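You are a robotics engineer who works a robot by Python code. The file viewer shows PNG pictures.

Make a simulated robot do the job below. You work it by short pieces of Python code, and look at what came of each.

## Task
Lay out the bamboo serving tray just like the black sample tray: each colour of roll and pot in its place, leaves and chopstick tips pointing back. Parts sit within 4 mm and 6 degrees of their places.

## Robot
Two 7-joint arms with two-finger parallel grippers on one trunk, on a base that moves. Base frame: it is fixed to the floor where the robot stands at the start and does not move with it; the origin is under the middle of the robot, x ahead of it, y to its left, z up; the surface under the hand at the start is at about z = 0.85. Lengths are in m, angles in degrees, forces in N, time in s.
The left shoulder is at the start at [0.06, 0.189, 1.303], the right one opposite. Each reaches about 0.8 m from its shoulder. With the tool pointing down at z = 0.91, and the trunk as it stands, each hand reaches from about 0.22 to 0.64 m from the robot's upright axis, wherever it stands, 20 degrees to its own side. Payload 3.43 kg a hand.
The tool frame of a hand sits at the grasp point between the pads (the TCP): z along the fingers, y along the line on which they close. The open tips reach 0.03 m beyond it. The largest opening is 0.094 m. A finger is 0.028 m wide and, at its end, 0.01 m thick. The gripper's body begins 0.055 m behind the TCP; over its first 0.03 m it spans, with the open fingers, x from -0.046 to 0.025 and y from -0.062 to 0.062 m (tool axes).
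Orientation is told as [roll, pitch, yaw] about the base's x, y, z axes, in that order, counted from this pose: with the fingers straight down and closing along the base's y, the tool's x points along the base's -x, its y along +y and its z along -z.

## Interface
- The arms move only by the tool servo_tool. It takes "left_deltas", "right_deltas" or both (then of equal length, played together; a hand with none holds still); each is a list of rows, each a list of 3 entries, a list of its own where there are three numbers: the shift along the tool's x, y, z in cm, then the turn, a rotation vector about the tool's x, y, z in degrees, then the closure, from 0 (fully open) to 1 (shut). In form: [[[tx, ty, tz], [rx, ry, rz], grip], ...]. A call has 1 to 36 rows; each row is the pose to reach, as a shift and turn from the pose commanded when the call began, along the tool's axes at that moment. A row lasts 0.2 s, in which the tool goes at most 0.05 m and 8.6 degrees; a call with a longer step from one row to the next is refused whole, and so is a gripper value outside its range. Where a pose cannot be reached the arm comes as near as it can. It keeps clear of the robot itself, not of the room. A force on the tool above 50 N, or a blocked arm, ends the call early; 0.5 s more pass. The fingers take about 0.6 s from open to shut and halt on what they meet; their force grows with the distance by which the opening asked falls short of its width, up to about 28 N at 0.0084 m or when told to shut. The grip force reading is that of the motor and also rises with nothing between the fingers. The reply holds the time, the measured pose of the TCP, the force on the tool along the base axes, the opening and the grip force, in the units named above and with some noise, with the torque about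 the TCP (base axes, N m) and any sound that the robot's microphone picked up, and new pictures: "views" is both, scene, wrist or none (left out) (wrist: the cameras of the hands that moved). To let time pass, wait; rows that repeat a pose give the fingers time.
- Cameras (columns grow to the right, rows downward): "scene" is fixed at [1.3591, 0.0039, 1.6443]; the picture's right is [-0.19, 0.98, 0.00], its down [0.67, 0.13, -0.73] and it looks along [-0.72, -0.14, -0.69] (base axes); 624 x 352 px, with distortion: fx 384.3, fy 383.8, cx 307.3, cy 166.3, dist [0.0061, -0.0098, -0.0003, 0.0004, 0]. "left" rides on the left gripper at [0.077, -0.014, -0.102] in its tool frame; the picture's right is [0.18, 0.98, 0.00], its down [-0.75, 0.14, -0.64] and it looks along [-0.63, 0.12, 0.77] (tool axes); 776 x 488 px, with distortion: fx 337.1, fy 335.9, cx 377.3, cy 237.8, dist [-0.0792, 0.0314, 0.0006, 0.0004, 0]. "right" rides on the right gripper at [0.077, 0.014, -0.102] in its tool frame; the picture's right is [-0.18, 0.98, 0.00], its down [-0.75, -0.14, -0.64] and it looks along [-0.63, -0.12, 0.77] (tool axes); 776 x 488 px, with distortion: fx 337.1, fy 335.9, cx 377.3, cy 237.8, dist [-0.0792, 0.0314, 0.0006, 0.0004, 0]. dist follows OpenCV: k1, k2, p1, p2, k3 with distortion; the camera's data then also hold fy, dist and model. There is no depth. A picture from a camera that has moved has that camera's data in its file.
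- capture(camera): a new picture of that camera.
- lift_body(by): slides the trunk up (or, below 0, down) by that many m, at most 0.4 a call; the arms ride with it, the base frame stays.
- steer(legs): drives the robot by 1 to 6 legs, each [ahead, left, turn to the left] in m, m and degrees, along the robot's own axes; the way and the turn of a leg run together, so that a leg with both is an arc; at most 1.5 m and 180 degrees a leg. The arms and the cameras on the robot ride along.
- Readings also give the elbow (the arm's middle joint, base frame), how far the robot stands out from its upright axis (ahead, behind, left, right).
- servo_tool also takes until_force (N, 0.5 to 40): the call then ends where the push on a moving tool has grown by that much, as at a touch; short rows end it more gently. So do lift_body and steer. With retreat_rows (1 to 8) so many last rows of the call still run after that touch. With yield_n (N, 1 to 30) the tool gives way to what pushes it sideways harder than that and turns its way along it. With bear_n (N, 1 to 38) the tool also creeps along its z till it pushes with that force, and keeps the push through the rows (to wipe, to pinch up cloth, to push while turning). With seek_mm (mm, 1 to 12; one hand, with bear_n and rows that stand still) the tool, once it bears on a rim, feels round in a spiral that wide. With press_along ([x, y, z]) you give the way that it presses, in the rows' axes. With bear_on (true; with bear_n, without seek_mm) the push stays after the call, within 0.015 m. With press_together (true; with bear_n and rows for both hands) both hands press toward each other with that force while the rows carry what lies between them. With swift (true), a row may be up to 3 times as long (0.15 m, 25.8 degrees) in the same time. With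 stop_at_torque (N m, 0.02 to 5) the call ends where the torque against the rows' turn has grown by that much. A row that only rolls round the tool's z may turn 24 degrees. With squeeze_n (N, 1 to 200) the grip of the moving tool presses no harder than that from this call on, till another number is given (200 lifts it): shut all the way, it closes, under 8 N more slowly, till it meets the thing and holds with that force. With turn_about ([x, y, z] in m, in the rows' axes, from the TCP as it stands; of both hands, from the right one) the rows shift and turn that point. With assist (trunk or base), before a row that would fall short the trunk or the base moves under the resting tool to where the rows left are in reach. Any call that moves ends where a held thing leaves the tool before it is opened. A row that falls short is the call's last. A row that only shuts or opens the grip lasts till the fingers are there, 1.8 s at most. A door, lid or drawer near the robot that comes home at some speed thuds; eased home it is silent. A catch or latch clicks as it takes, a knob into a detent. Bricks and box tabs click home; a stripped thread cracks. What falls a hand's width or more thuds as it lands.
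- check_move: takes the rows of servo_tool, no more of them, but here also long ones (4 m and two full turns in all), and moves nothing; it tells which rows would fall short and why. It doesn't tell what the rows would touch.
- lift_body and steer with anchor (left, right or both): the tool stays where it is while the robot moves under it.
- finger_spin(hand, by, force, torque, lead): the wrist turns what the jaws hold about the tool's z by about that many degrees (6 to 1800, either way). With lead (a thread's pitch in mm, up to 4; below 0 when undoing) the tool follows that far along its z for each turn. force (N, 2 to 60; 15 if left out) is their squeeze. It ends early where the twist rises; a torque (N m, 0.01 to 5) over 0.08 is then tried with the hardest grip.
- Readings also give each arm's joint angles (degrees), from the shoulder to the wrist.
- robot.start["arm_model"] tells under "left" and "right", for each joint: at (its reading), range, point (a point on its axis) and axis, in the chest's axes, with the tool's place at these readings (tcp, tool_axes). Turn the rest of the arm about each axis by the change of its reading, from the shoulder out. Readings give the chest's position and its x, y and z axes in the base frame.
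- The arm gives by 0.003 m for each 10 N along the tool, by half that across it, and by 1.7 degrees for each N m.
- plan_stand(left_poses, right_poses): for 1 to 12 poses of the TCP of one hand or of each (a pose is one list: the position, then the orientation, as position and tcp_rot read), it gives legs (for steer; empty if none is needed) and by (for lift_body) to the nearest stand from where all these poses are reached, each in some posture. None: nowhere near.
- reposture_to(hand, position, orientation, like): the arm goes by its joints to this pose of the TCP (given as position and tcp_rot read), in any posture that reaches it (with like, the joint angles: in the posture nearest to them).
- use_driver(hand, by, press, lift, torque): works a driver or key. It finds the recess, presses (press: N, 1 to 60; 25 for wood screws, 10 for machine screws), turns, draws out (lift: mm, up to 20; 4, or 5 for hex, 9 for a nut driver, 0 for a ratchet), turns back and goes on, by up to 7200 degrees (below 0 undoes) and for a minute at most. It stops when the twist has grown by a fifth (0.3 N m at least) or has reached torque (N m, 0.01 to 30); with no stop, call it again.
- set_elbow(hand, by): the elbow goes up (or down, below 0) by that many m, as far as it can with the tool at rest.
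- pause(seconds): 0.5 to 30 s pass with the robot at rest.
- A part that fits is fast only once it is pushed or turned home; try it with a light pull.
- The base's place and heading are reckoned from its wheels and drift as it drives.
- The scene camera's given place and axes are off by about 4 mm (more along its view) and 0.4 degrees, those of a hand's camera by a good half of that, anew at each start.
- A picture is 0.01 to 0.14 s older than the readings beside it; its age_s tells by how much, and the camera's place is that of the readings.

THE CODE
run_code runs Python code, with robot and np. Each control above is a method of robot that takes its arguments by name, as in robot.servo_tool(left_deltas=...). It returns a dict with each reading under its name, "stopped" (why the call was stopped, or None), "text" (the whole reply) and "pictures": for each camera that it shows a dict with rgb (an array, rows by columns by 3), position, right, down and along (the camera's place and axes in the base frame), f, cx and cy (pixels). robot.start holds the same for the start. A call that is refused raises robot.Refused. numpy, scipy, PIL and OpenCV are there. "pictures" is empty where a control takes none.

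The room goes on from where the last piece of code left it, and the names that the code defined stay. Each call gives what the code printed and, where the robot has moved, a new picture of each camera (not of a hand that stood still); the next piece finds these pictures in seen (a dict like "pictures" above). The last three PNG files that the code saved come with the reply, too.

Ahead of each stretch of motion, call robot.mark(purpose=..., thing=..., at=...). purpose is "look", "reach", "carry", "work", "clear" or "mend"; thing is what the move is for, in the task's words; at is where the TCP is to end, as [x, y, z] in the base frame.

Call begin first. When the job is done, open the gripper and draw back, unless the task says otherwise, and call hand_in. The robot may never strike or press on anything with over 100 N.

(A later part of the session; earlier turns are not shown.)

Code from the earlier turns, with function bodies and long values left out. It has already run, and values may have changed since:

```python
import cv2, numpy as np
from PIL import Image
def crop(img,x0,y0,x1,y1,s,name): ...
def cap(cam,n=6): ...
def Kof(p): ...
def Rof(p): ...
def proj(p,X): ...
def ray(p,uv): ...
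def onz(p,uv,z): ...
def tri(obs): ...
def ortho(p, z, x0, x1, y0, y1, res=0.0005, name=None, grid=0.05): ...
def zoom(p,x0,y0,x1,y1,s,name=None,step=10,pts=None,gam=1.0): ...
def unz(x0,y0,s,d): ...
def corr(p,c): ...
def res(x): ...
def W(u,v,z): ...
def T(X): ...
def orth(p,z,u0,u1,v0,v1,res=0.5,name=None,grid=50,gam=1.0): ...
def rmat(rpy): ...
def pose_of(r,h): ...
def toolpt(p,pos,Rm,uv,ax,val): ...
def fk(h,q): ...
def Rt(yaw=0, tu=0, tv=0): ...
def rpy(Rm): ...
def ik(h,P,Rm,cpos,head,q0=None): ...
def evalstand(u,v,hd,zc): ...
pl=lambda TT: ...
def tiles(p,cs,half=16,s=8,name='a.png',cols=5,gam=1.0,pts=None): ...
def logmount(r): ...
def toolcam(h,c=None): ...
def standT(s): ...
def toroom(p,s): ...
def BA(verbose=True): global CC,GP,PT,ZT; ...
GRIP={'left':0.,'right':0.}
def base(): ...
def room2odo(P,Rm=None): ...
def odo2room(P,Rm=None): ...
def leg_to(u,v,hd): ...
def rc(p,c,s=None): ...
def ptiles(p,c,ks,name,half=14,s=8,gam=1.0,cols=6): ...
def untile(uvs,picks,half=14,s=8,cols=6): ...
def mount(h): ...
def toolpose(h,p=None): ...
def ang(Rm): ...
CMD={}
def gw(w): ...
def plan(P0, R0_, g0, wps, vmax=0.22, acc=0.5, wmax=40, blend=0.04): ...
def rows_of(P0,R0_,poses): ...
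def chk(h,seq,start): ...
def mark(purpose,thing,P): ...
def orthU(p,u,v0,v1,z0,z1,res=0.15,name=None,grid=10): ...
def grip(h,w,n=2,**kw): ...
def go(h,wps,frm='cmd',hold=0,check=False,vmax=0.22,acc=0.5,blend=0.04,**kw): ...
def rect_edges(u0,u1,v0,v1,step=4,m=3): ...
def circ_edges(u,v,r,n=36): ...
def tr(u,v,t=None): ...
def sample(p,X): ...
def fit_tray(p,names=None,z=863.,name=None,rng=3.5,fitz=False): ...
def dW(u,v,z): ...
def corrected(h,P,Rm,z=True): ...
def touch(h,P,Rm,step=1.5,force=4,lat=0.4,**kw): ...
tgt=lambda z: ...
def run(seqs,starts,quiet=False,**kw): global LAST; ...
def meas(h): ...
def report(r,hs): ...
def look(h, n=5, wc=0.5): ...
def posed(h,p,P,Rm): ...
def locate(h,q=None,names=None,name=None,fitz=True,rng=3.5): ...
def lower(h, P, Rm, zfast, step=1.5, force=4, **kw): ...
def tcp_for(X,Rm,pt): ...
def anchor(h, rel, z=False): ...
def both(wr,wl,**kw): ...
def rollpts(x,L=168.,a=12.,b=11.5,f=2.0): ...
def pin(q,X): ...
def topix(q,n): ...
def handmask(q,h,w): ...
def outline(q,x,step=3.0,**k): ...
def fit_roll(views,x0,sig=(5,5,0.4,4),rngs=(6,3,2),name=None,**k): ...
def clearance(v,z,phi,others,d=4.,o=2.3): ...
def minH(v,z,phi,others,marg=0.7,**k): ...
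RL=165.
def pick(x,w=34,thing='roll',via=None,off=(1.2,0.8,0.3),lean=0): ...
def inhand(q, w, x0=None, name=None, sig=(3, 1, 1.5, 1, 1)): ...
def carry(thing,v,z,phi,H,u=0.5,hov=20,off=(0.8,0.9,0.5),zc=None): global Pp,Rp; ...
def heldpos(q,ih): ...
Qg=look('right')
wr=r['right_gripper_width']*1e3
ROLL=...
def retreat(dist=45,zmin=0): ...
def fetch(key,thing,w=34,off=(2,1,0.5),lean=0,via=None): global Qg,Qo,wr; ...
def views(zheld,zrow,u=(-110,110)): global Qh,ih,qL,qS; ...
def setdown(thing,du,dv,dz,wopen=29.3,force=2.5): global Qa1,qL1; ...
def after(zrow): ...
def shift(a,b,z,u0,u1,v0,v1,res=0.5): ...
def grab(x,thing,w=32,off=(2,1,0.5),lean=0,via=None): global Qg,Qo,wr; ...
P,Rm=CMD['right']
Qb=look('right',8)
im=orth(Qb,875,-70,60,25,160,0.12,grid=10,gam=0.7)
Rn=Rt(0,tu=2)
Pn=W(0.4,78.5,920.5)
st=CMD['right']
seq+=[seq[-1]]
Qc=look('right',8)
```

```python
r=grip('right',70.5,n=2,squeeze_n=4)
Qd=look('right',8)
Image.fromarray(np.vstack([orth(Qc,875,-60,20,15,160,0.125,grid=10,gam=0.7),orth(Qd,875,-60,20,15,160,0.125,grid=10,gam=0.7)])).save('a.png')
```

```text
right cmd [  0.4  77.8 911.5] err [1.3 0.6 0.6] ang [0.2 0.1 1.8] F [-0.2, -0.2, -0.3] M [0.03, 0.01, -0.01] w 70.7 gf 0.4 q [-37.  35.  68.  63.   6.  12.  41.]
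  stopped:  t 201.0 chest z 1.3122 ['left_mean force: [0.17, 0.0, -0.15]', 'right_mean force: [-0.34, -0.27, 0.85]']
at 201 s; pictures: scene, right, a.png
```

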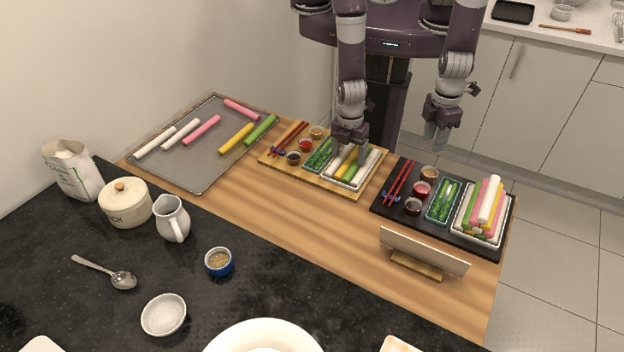

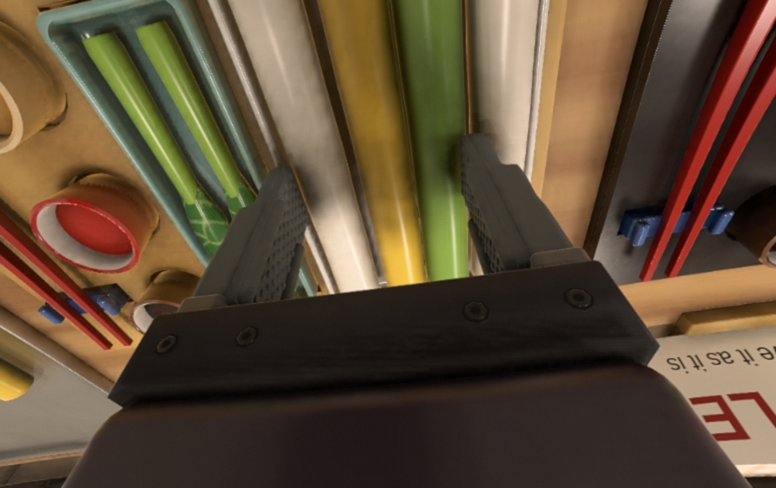

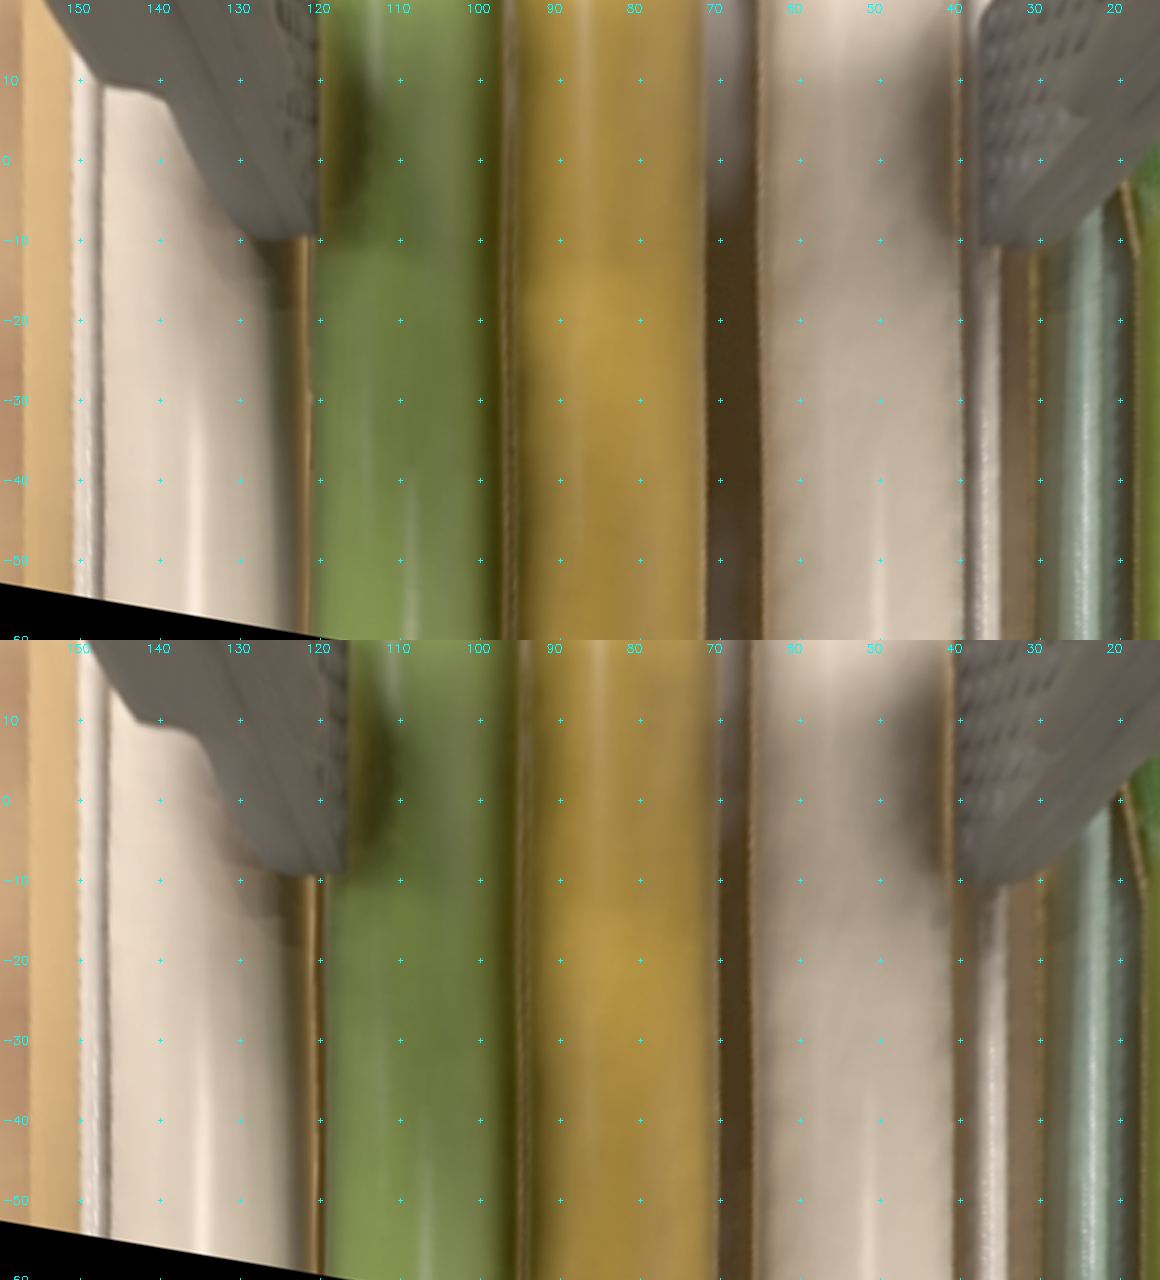

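```python
def prof(q,z=875,u0=-55,u1=-25):
    im=orth(q,z,u0,u1,15,160,0.1,grid=0).astype(float).mean(0); return im
def strip(qs,name,z=875,u0=-55,u1=-25):
    ref=prof(qs[0],z,u0,u1); out=[]
    for q in qs:
        p=prof(q,z,u0,u1); sel=np.r_[20:130,1225:1270]
        e=[((np.roll(p,k,0)-ref)[sel]**2).mean() for k in range(-25,26)]; k=int(np.argmin(e))-25; print('shift',-k*0.1)
        im=np.roll(orth(q,z,u0,u1,15,160,0.1,grid=0,gam=0.7),k,1)[::2].copy()
        for y in range(20,160,5): c=int((160-y)*10); cv2.line(im,(c,0),(c,12 if y%10==0 else 6),(0,255,255),1); y%10 or cv2.putText(im,str(y),(c-14,26),0,0.45,(0,255,255),1)
        out.append(im)
    Image.fromarray(np.vstack(out)).save(name)
P,Rm=CMD['right']
r=run({'right':[(P+dW(0,-1,0),Rm,GRIP['right']),(P+dW(0,-2,0),Rm,GRIP['right'])]},{'right':CMD['right']},until_force=2.5)
Qe=look('right',8); strip([Qc,Qd,Qe],'a.png')
```

```text
right cmd [  0.4  77.8 911.5] err [1.2 0.1 0.7] ang [0.2 0.1 1.8] F [0.1, -0.4, 0.2] M [-0.02, 0.0, 0.01] w 70.6 gf 0.0 q [-37.  35.  68.  63.   6.  12.  41.]
  stopped: stopped in row 2 (right hand): the force on the tool changed by as much as was asked; the  t 202.1 chest z 1.3122 []
shift 0.0
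shift 0.9
shift 0.6000000000000001
at 202 s; pictures: scene, a.png
```

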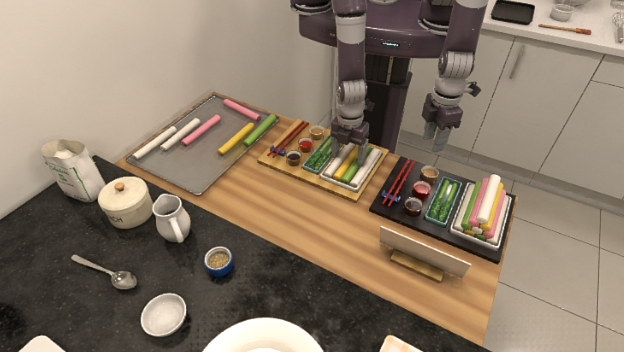

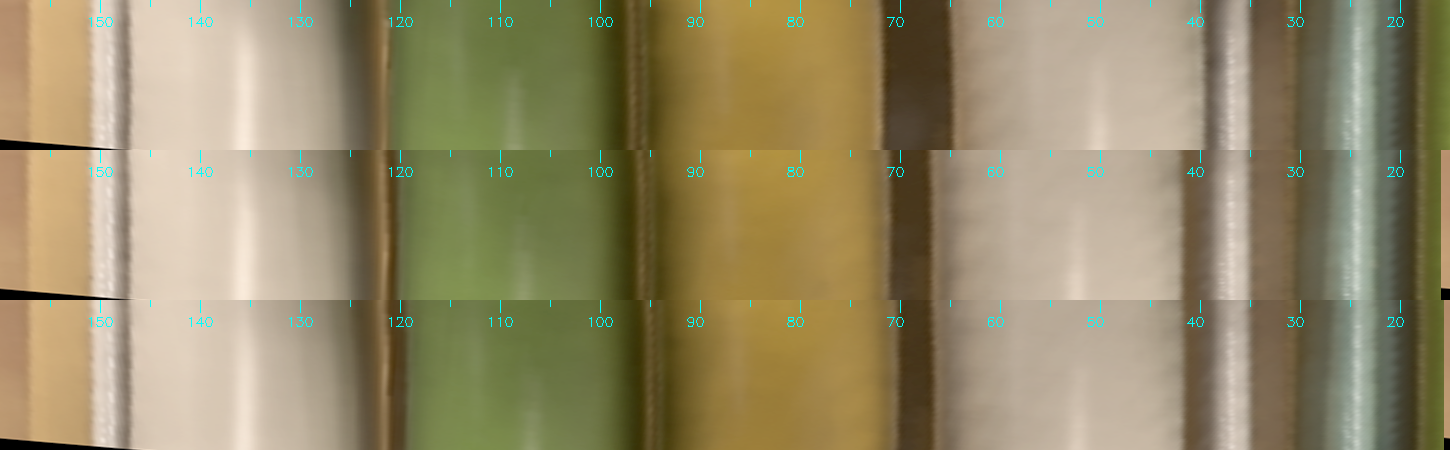

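```python
P,Rm=CMD['right']; mark('clear','bottom row of rolls',P+dW(0,0,14))
r=go('right',[(P+dW(0,0,14),Rm,GRIP['right'],0.05)])
Qf=look('right',8); strip([Qc,Qe,Qf],'a.png')
orth(Qf,875,-65,100,15,160,0.16,grid=10,gam=0.7,name='b.png');
```

```text
right cmd [  0.4  77.8 925.5] err [ 1.7 -0.  -1.8] ang [0.2 0.1 1.9] F [0.2, 0.8, -0.1] M [0.0, 0.03, 0.02] w 70.6 gf 0.0 q [-37.  33.  68.  65.   6.  13.  41.]
  stopped:  t 202.9 chest z 1.3122 []
shift 0.0
shift 0.6000000000000001
shift 0.0
at 203 s; pictures: scene, right, a.png, b.png
```

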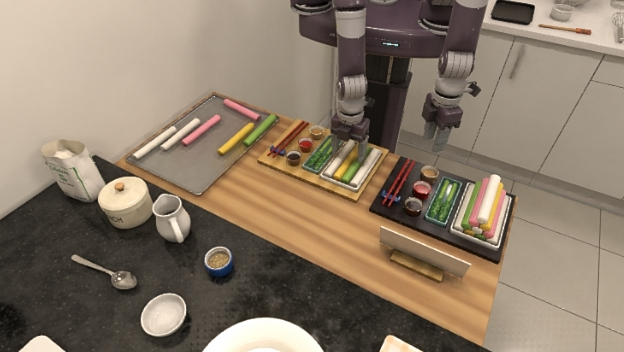

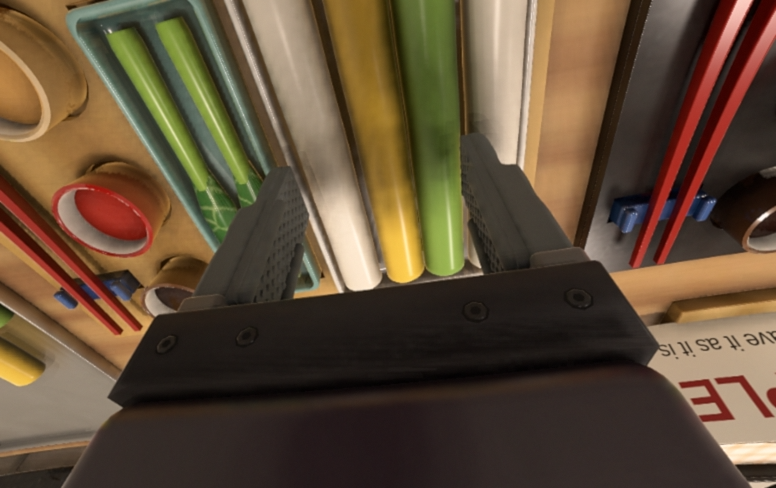

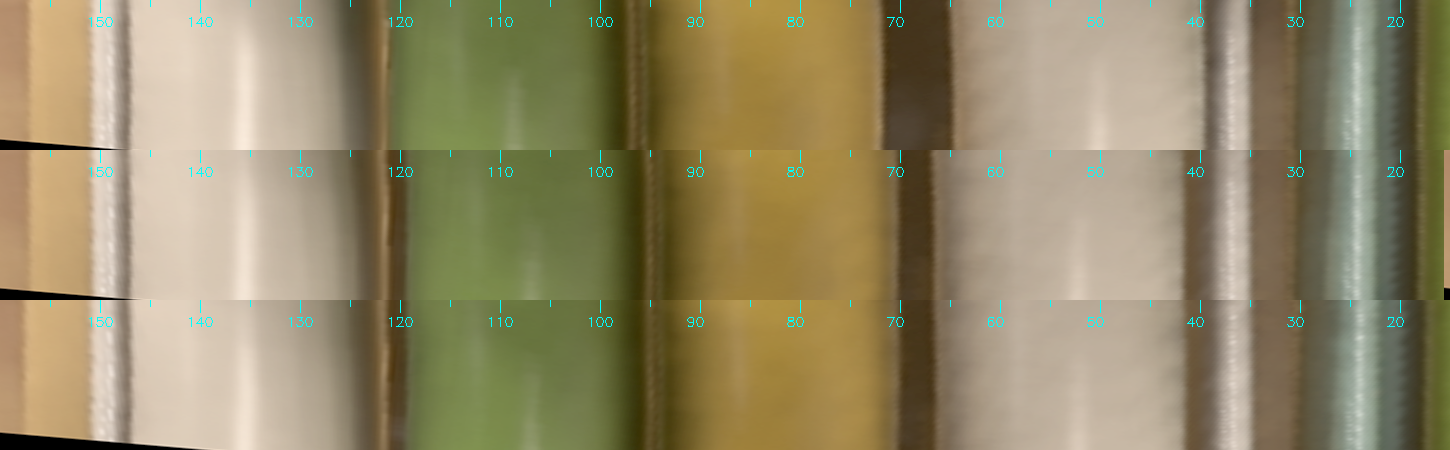

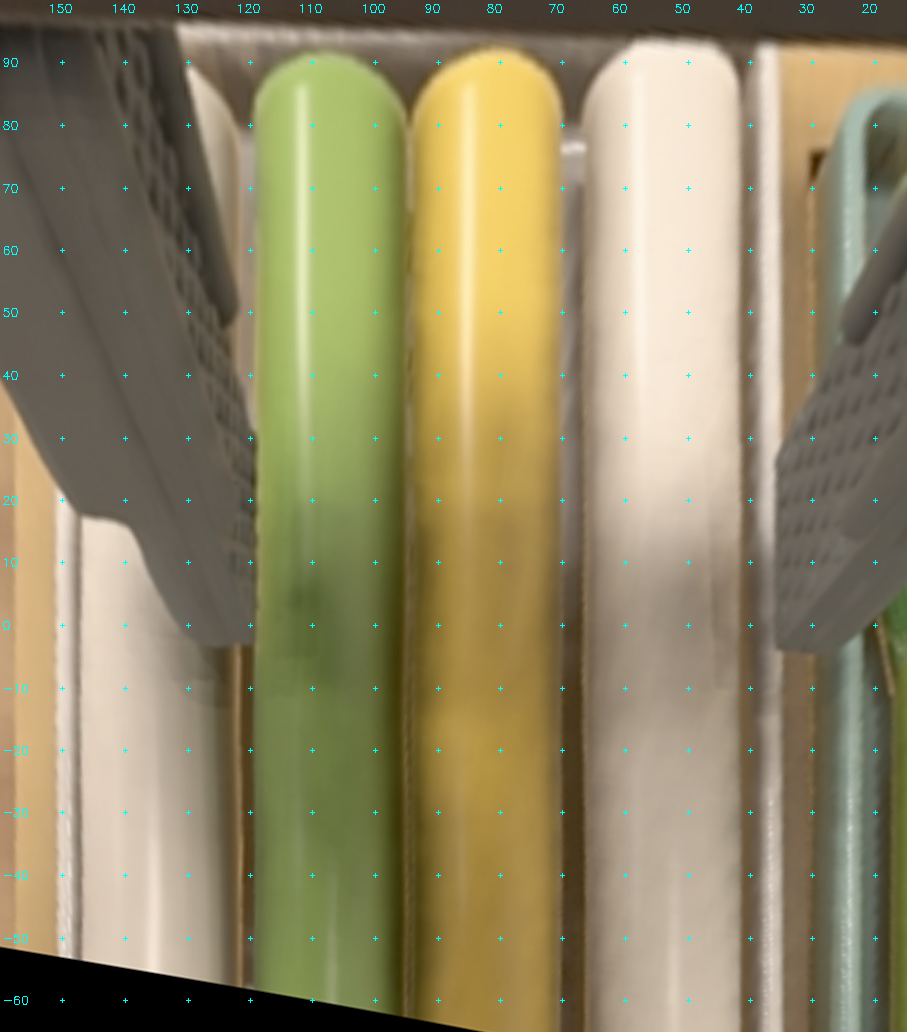

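```python
_ret=retreat
def retreat(dist=45,zmin=0):
    P,Rm=CMD['right']; a=P-Rm[:,2]*dist*1e-3; return [(a,Rm,GRIP['right'],0.12)]
ok=grab(ROLL['p1'],'pink roll',w=32,via=retreat(28)); print(ok,wr)
Image.fromarray(np.hstack([Qo['rgb'],Qg['rgb']])).save('a.png')
if ok: ih=inhand(Qg,wr)
```

```text
right cmd [  94.  -409.2  889.6] err [ 1.7  0.8 -0.7] ang [-1.7 -0.  -0. ] F [0.3, -0.4, 0.7] M [0.04, -0.02, 0.03] w 31.4 gf 0.1 q [ 46.  48.  62.  46.   0.  24. -34.]
  stopped:  t 207.1 chest z 1.3093 []
in hand [ -0.     1.86 -26.3    0.64   0.  ] {'n': 180, 'mad': 0.26, 'grow': np.float64(0.02)}
right cmd [  94.  -409.2  889.6] err [ 1.9  1.3 -0.2] ang [-1.7  0.1  0.1] F [0.0, -0.8, -0.6] M [-0.02, -0.1, 0.01] w 24.7 gf 8.1 q [ 46.  48.  62.  46.   0.  24. -34.]
  stopped:  t 208.1 chest z 1.3093 ['left_mean force: [-0.07, 0.01, 0.44]', 'right_mean force: [0.25, 0.06, 0.48]']
True 24.7
in hand [ -0.01   0.2  -26.31   0.62  -0.  ] {'n': 134, 'mad': 0.35, 'grow': np.float64(0.07)}
at 208 s; pictures: scene, right, a.png
```

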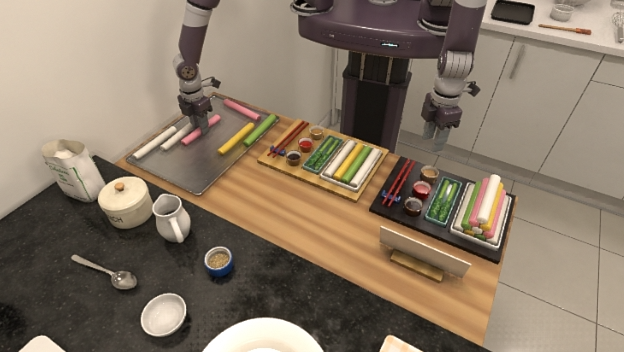

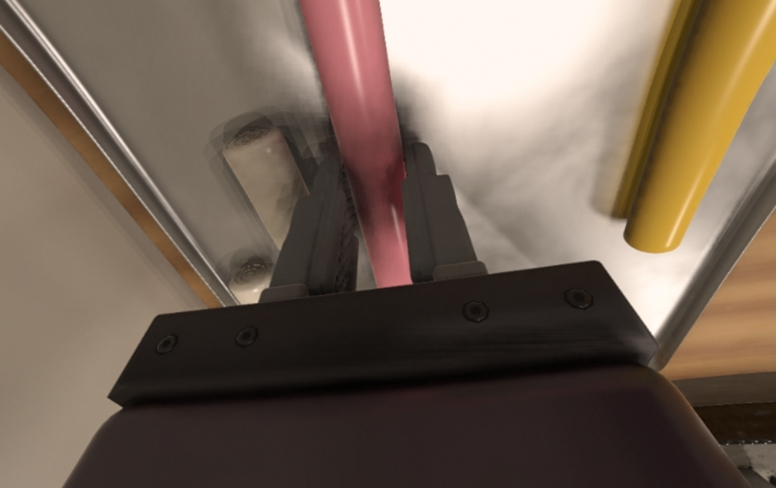

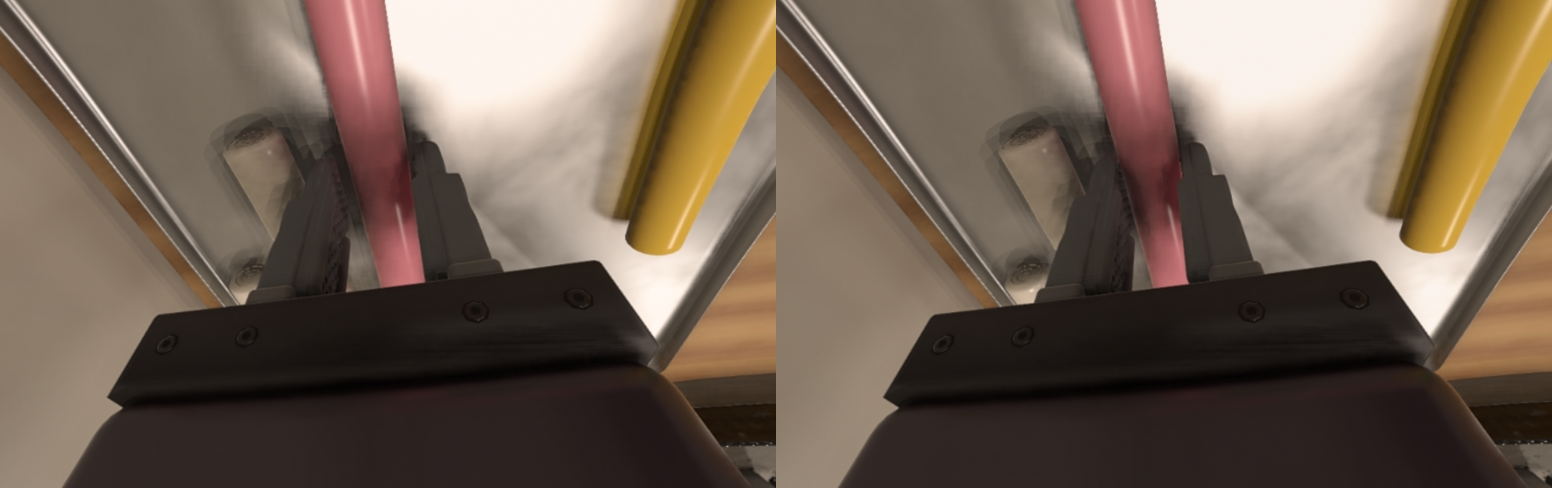

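```python
m=handmask(Qg,'right',wr)
for k in ['y1','wb']:
    xs,i,_=fit_roll([(Qg,m)],ROLL[k],sig=(5,5,.05,2),L=RL,name=k+'.png'); print(k,ROLL[k],xs.round(1),i)
r=carry('pink roll',121.0,893.3,0,0,hov=14,u=0.8)
views(893.3+14,876)
```

```text
y1 (74, -280.4, 864, 0.7) [  72.9 -280.4  864.     0.3] {'n': 222, 'mad': 0.34, 'grow': np.float64(-0.19)}
wb (148.5, -451, 864, 1.5) [ 149.8 -451.3  864.     1.5] {'n': 66, 'mad': 0.23, 'grow': np.float64(0.7)}
right cmd [ -0.  120.1 933.1] err [ 0.8  1.4 -0.4] ang [ 0.1  0.  -0.2] F [-0.3, -0.7, -0.8] M [0.05, -0.02, 0.02] w 24.6 gf 8.3 q [-43.  33.  69.  55.  -0.  23.  53.]
  stopped:  t 212.2 chest z 1.3081 []
in hand [ -0.02   0.28 -26.33   0.96  -0.01] {'n': 135, 'mad': 0.47, 'grow': np.float64(0.06)}
held roll at [  0.4 121.  906.6] yaw 1.03 rise -0.00
at 212 s; pictures: scene, right, a.png, b.png, c.png
```

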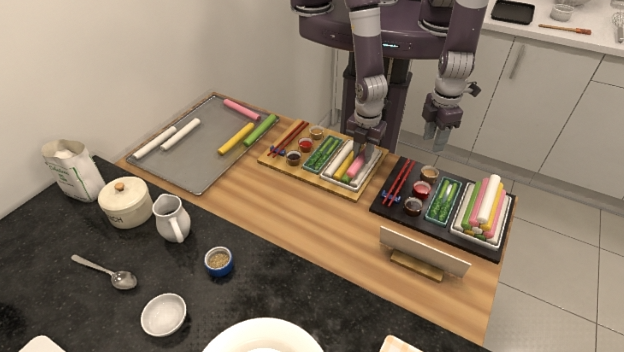

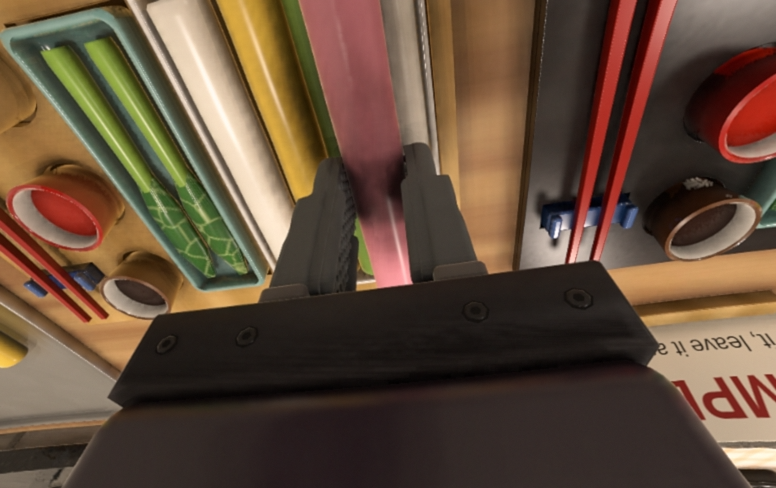

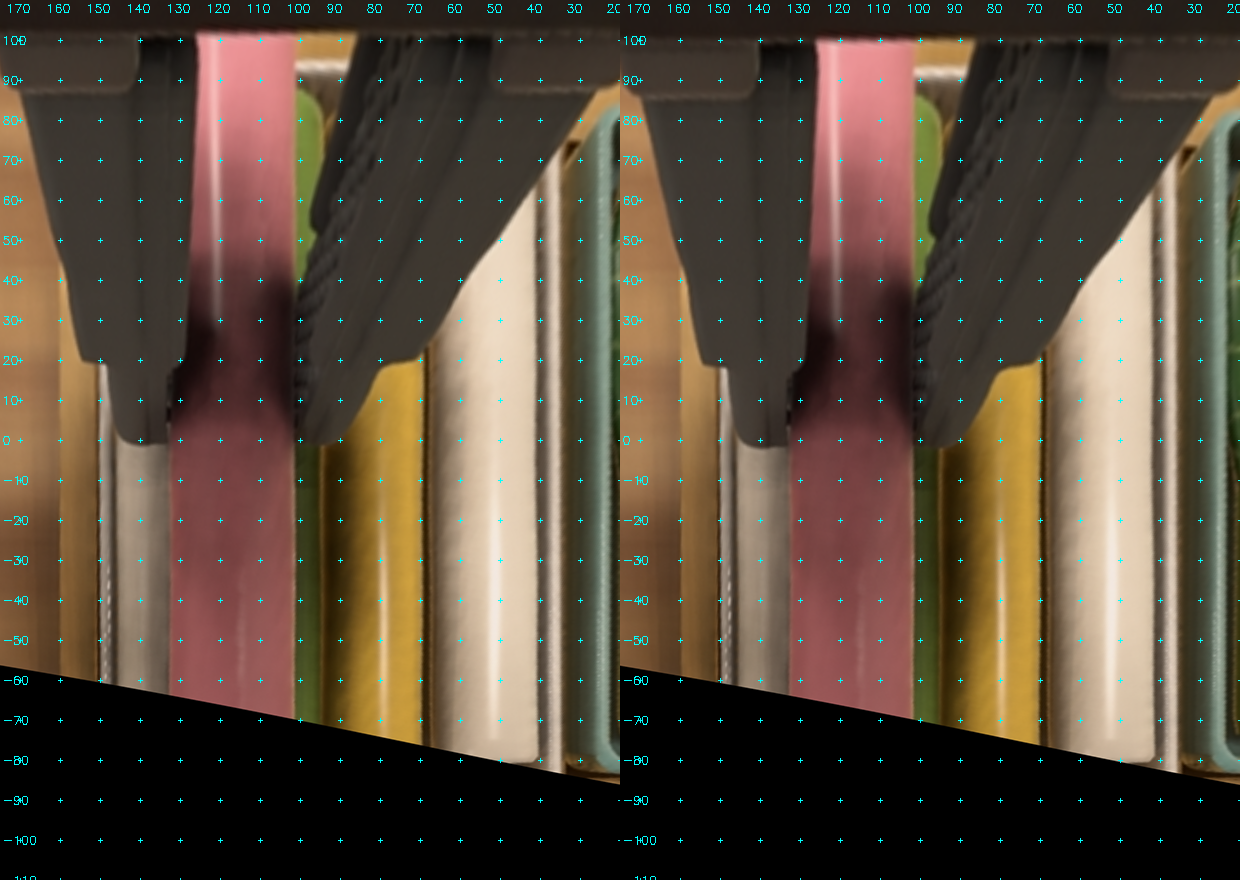

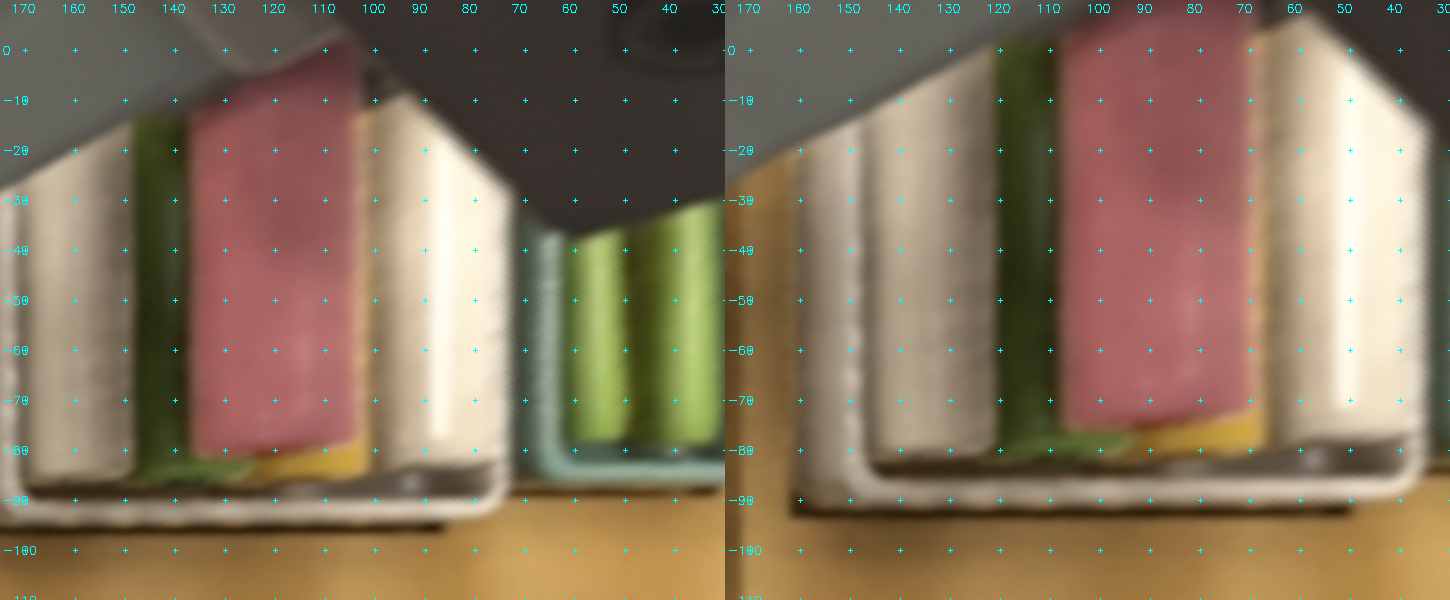

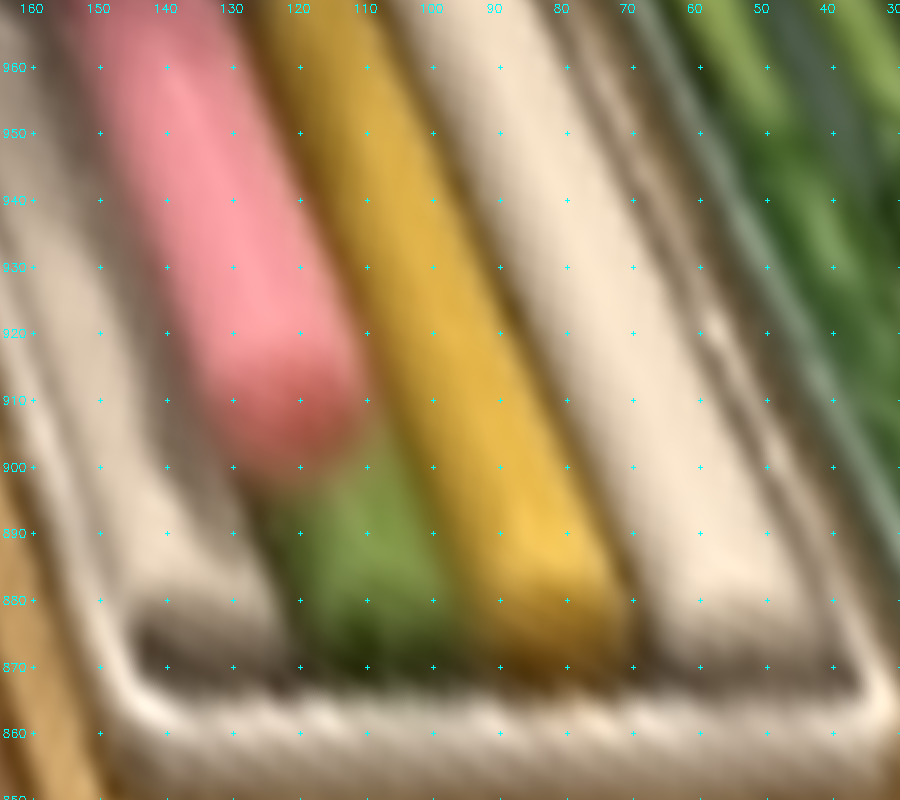

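```python
setdown('pink roll',-0.4,0,-13.6,wopen=31,force=2.0)
after(893.3)
```

```text
right cmd [ -0.4 120.1 919.5] err [ 0.7  1.2 -0.3] ang [ 0.1  0.  -0.2] F [0.9, -0.7, -1.1] M [0.0, 0.04, 0.01] w 24.6 gf 8.0 q [-43.  36.  68.  53.  -0.  22.  53.]
  stopped:  t 214.4 chest z 1.3081 []
right cmd [ -0.4 120.1 919.5] err [ 1.6  1.5 -0.4] ang [ 0.1  0.1 -0.1] F [0.0, 0.0, 0.3] M [-0.01, -0.02, -0.04] w 30.6 gf 0.2 q [-42.  36.  68.  53.  -0.  22.  52.]
  stopped:  t 215.2 chest z 1.3081 ['left_mean force: [-0.18, 0.0, -0.21]', 'right_mean force: [-0.03, 0.04, -0.19]']
at 215 s; pictures: scene, right, a.png, c.png
```

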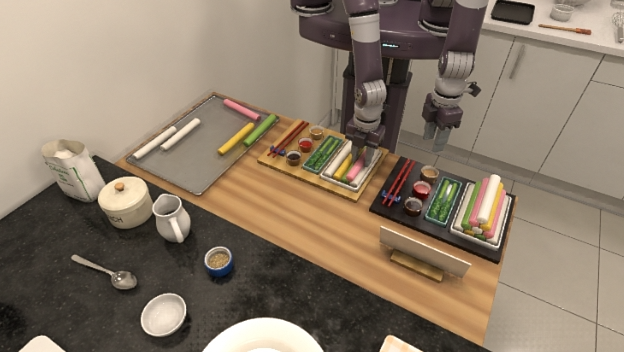

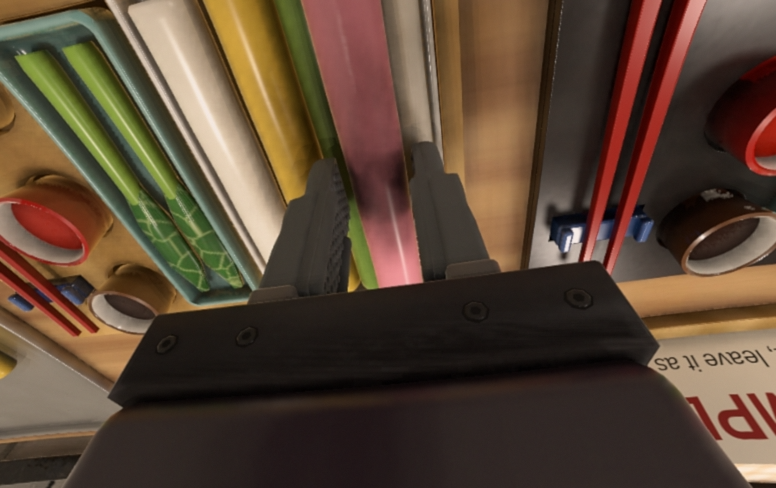

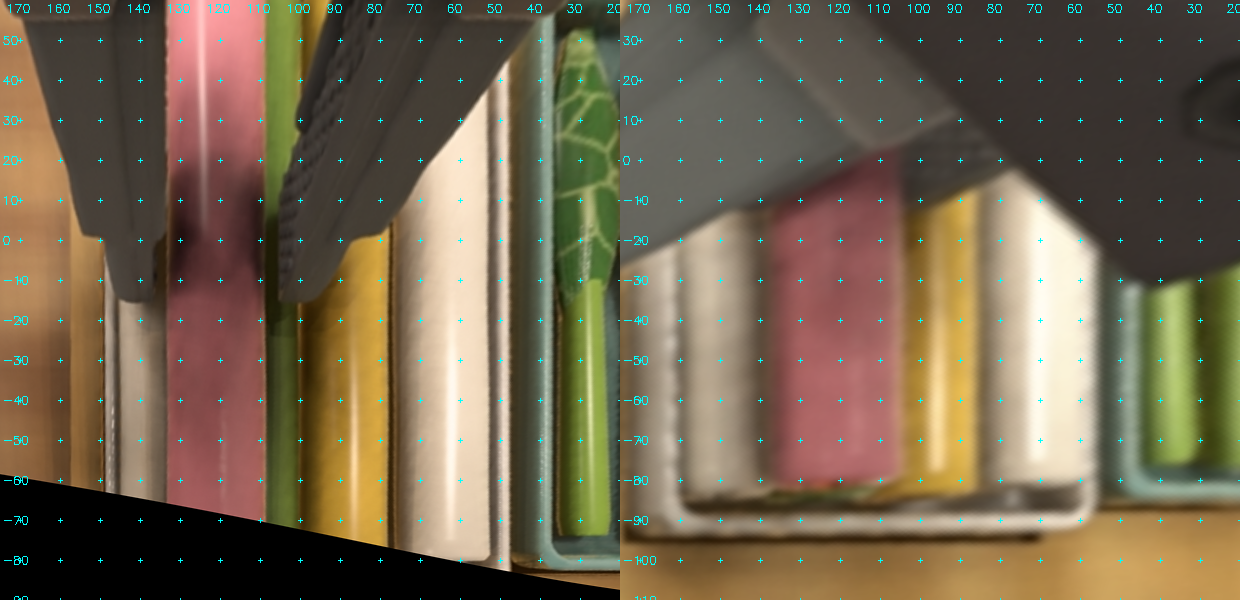

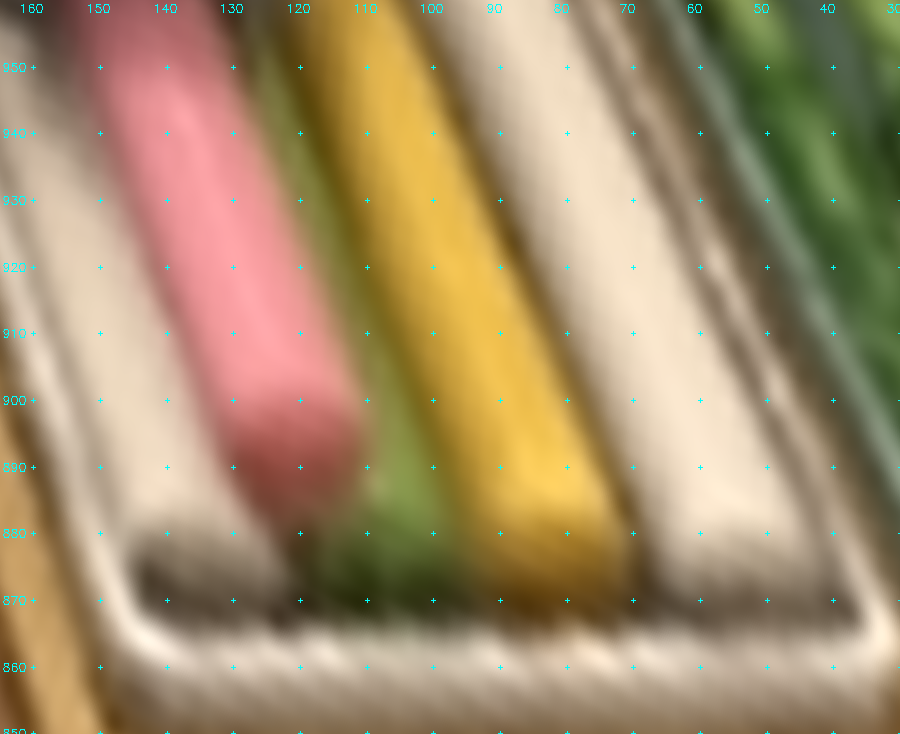

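```python
ROLL['wb']=(149.3,-451.2,864,1.5); ROLL['y1']=(73.2,-280.1,864,0.4)
ok=grab(ROLL['wb'],'white roll',w=31,off=(2,0.2,0.5),via=retreat(38)); print(ok,wr)
Image.fromarray(np.hstack([Qo['rgb'],Qg['rgb']])).save('a.png')
if ok: ih=inhand(Qg,wr)
```

```text
right cmd [ 147.3 -451.4  889.6] err [ 1.6  2.  -1.2] ang [1.6 0.4 0.1] F [-0.3, -0.3, -0.3] M [0.0, -0.02, 0.0] w 30.6 gf 0.1 q [ 46.  63.  45.  37.  -0.  35. -38.]
  stopped:  t 220.3 chest z 1.3083 []
in hand [  0.    -0.5  -26.29   0.82   0.  ] {'n': 156, 'mad': 0.35, 'grow': np.float64(0.01)}
right cmd [ 147.3 -451.4  889.6] err [ 1.   1.7 -1.8] ang [1.7 0.1 0.1] F [-0.4, 0.2, 0.2] M [-0.01, -0.04, 0.01] w 24.7 gf 8.3 q [ 46.  63.  45.  37.   0.  35. -38.]
  stopped:  t 221.3 chest z 1.3083 ['left_mean force: [-0.17, 0.07, 0.19]', 'right_mean force: [-0.03, 0.12, -0.31]']
True 24.7
in hand [ -0.02   0.23 -26.33   1.16  -0.01] {'n': 109, 'mad': 0.38, 'grow': np.float64(0.05)}
at 221 s; pictures: scene, right, a.png
```

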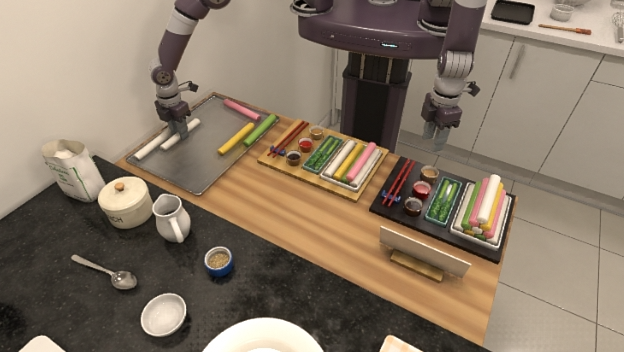

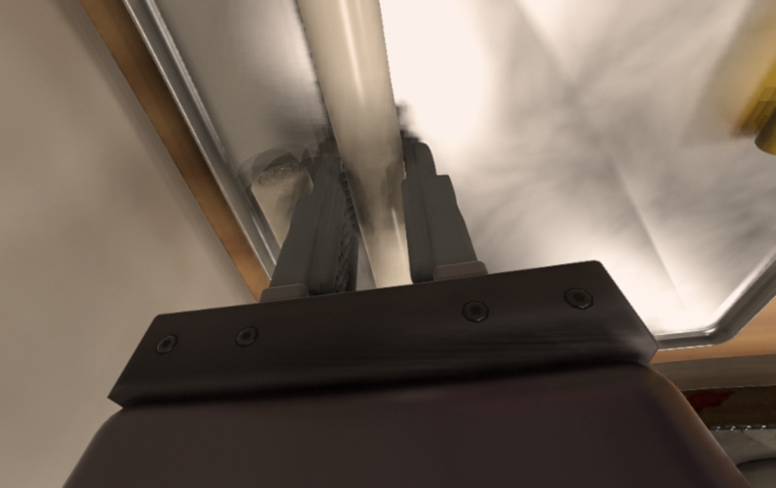

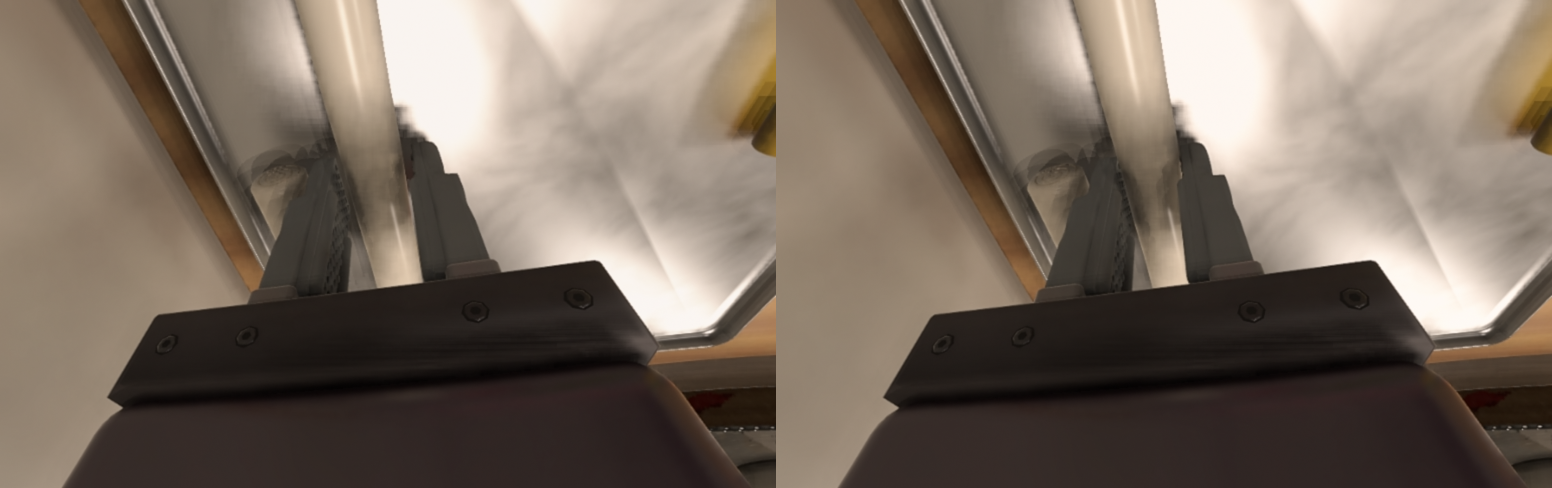

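```python
m=handmask(Qg,'right',wr)
xs,i,_=fit_roll([(Qg,m)],ROLL['wd'],sig=(5,5,.05,1),L=RL,name='wd.png'); print(xs.round(1),i)
orth(Qg,864,90,200,-540,-430,0.15,grid=10,name='wd2.png',gam=0.7); Qwb=Qg
r=carry('white roll',94.2,893.8,26,5.5,hov=14,u=0.6,zc=965)
views(893.8+5.5+14,893.3)
```

```text
[ 219.  -492.1  864.     0.1] {'n': 40, 'mad': 0.37, 'grow': np.float64(0.21)}
right cmd [ -0.2  81.8 936.4] err [3.  0.8 0.2] ang [ 0.2  0.2 25.9] F [0.2, 0.0, -0.4] M [-0.01, 0.02, -0.01] w 24.7 gf 8.0 q [-26.  21.  87.  60. 101.  21. -63.]
  stopped:  t 226.1 chest z 1.3153 []
in hand [ -0.03   0.34 -26.33   1.38  -0.01] {'n': 113, 'mad': 0.31, 'grow': np.float64(0.05)}
held roll at [  1.2  94.  913. ] yaw 1.34 rise 0.58
at 226 s; pictures: scene, right, a.png, b.png, c.png
```

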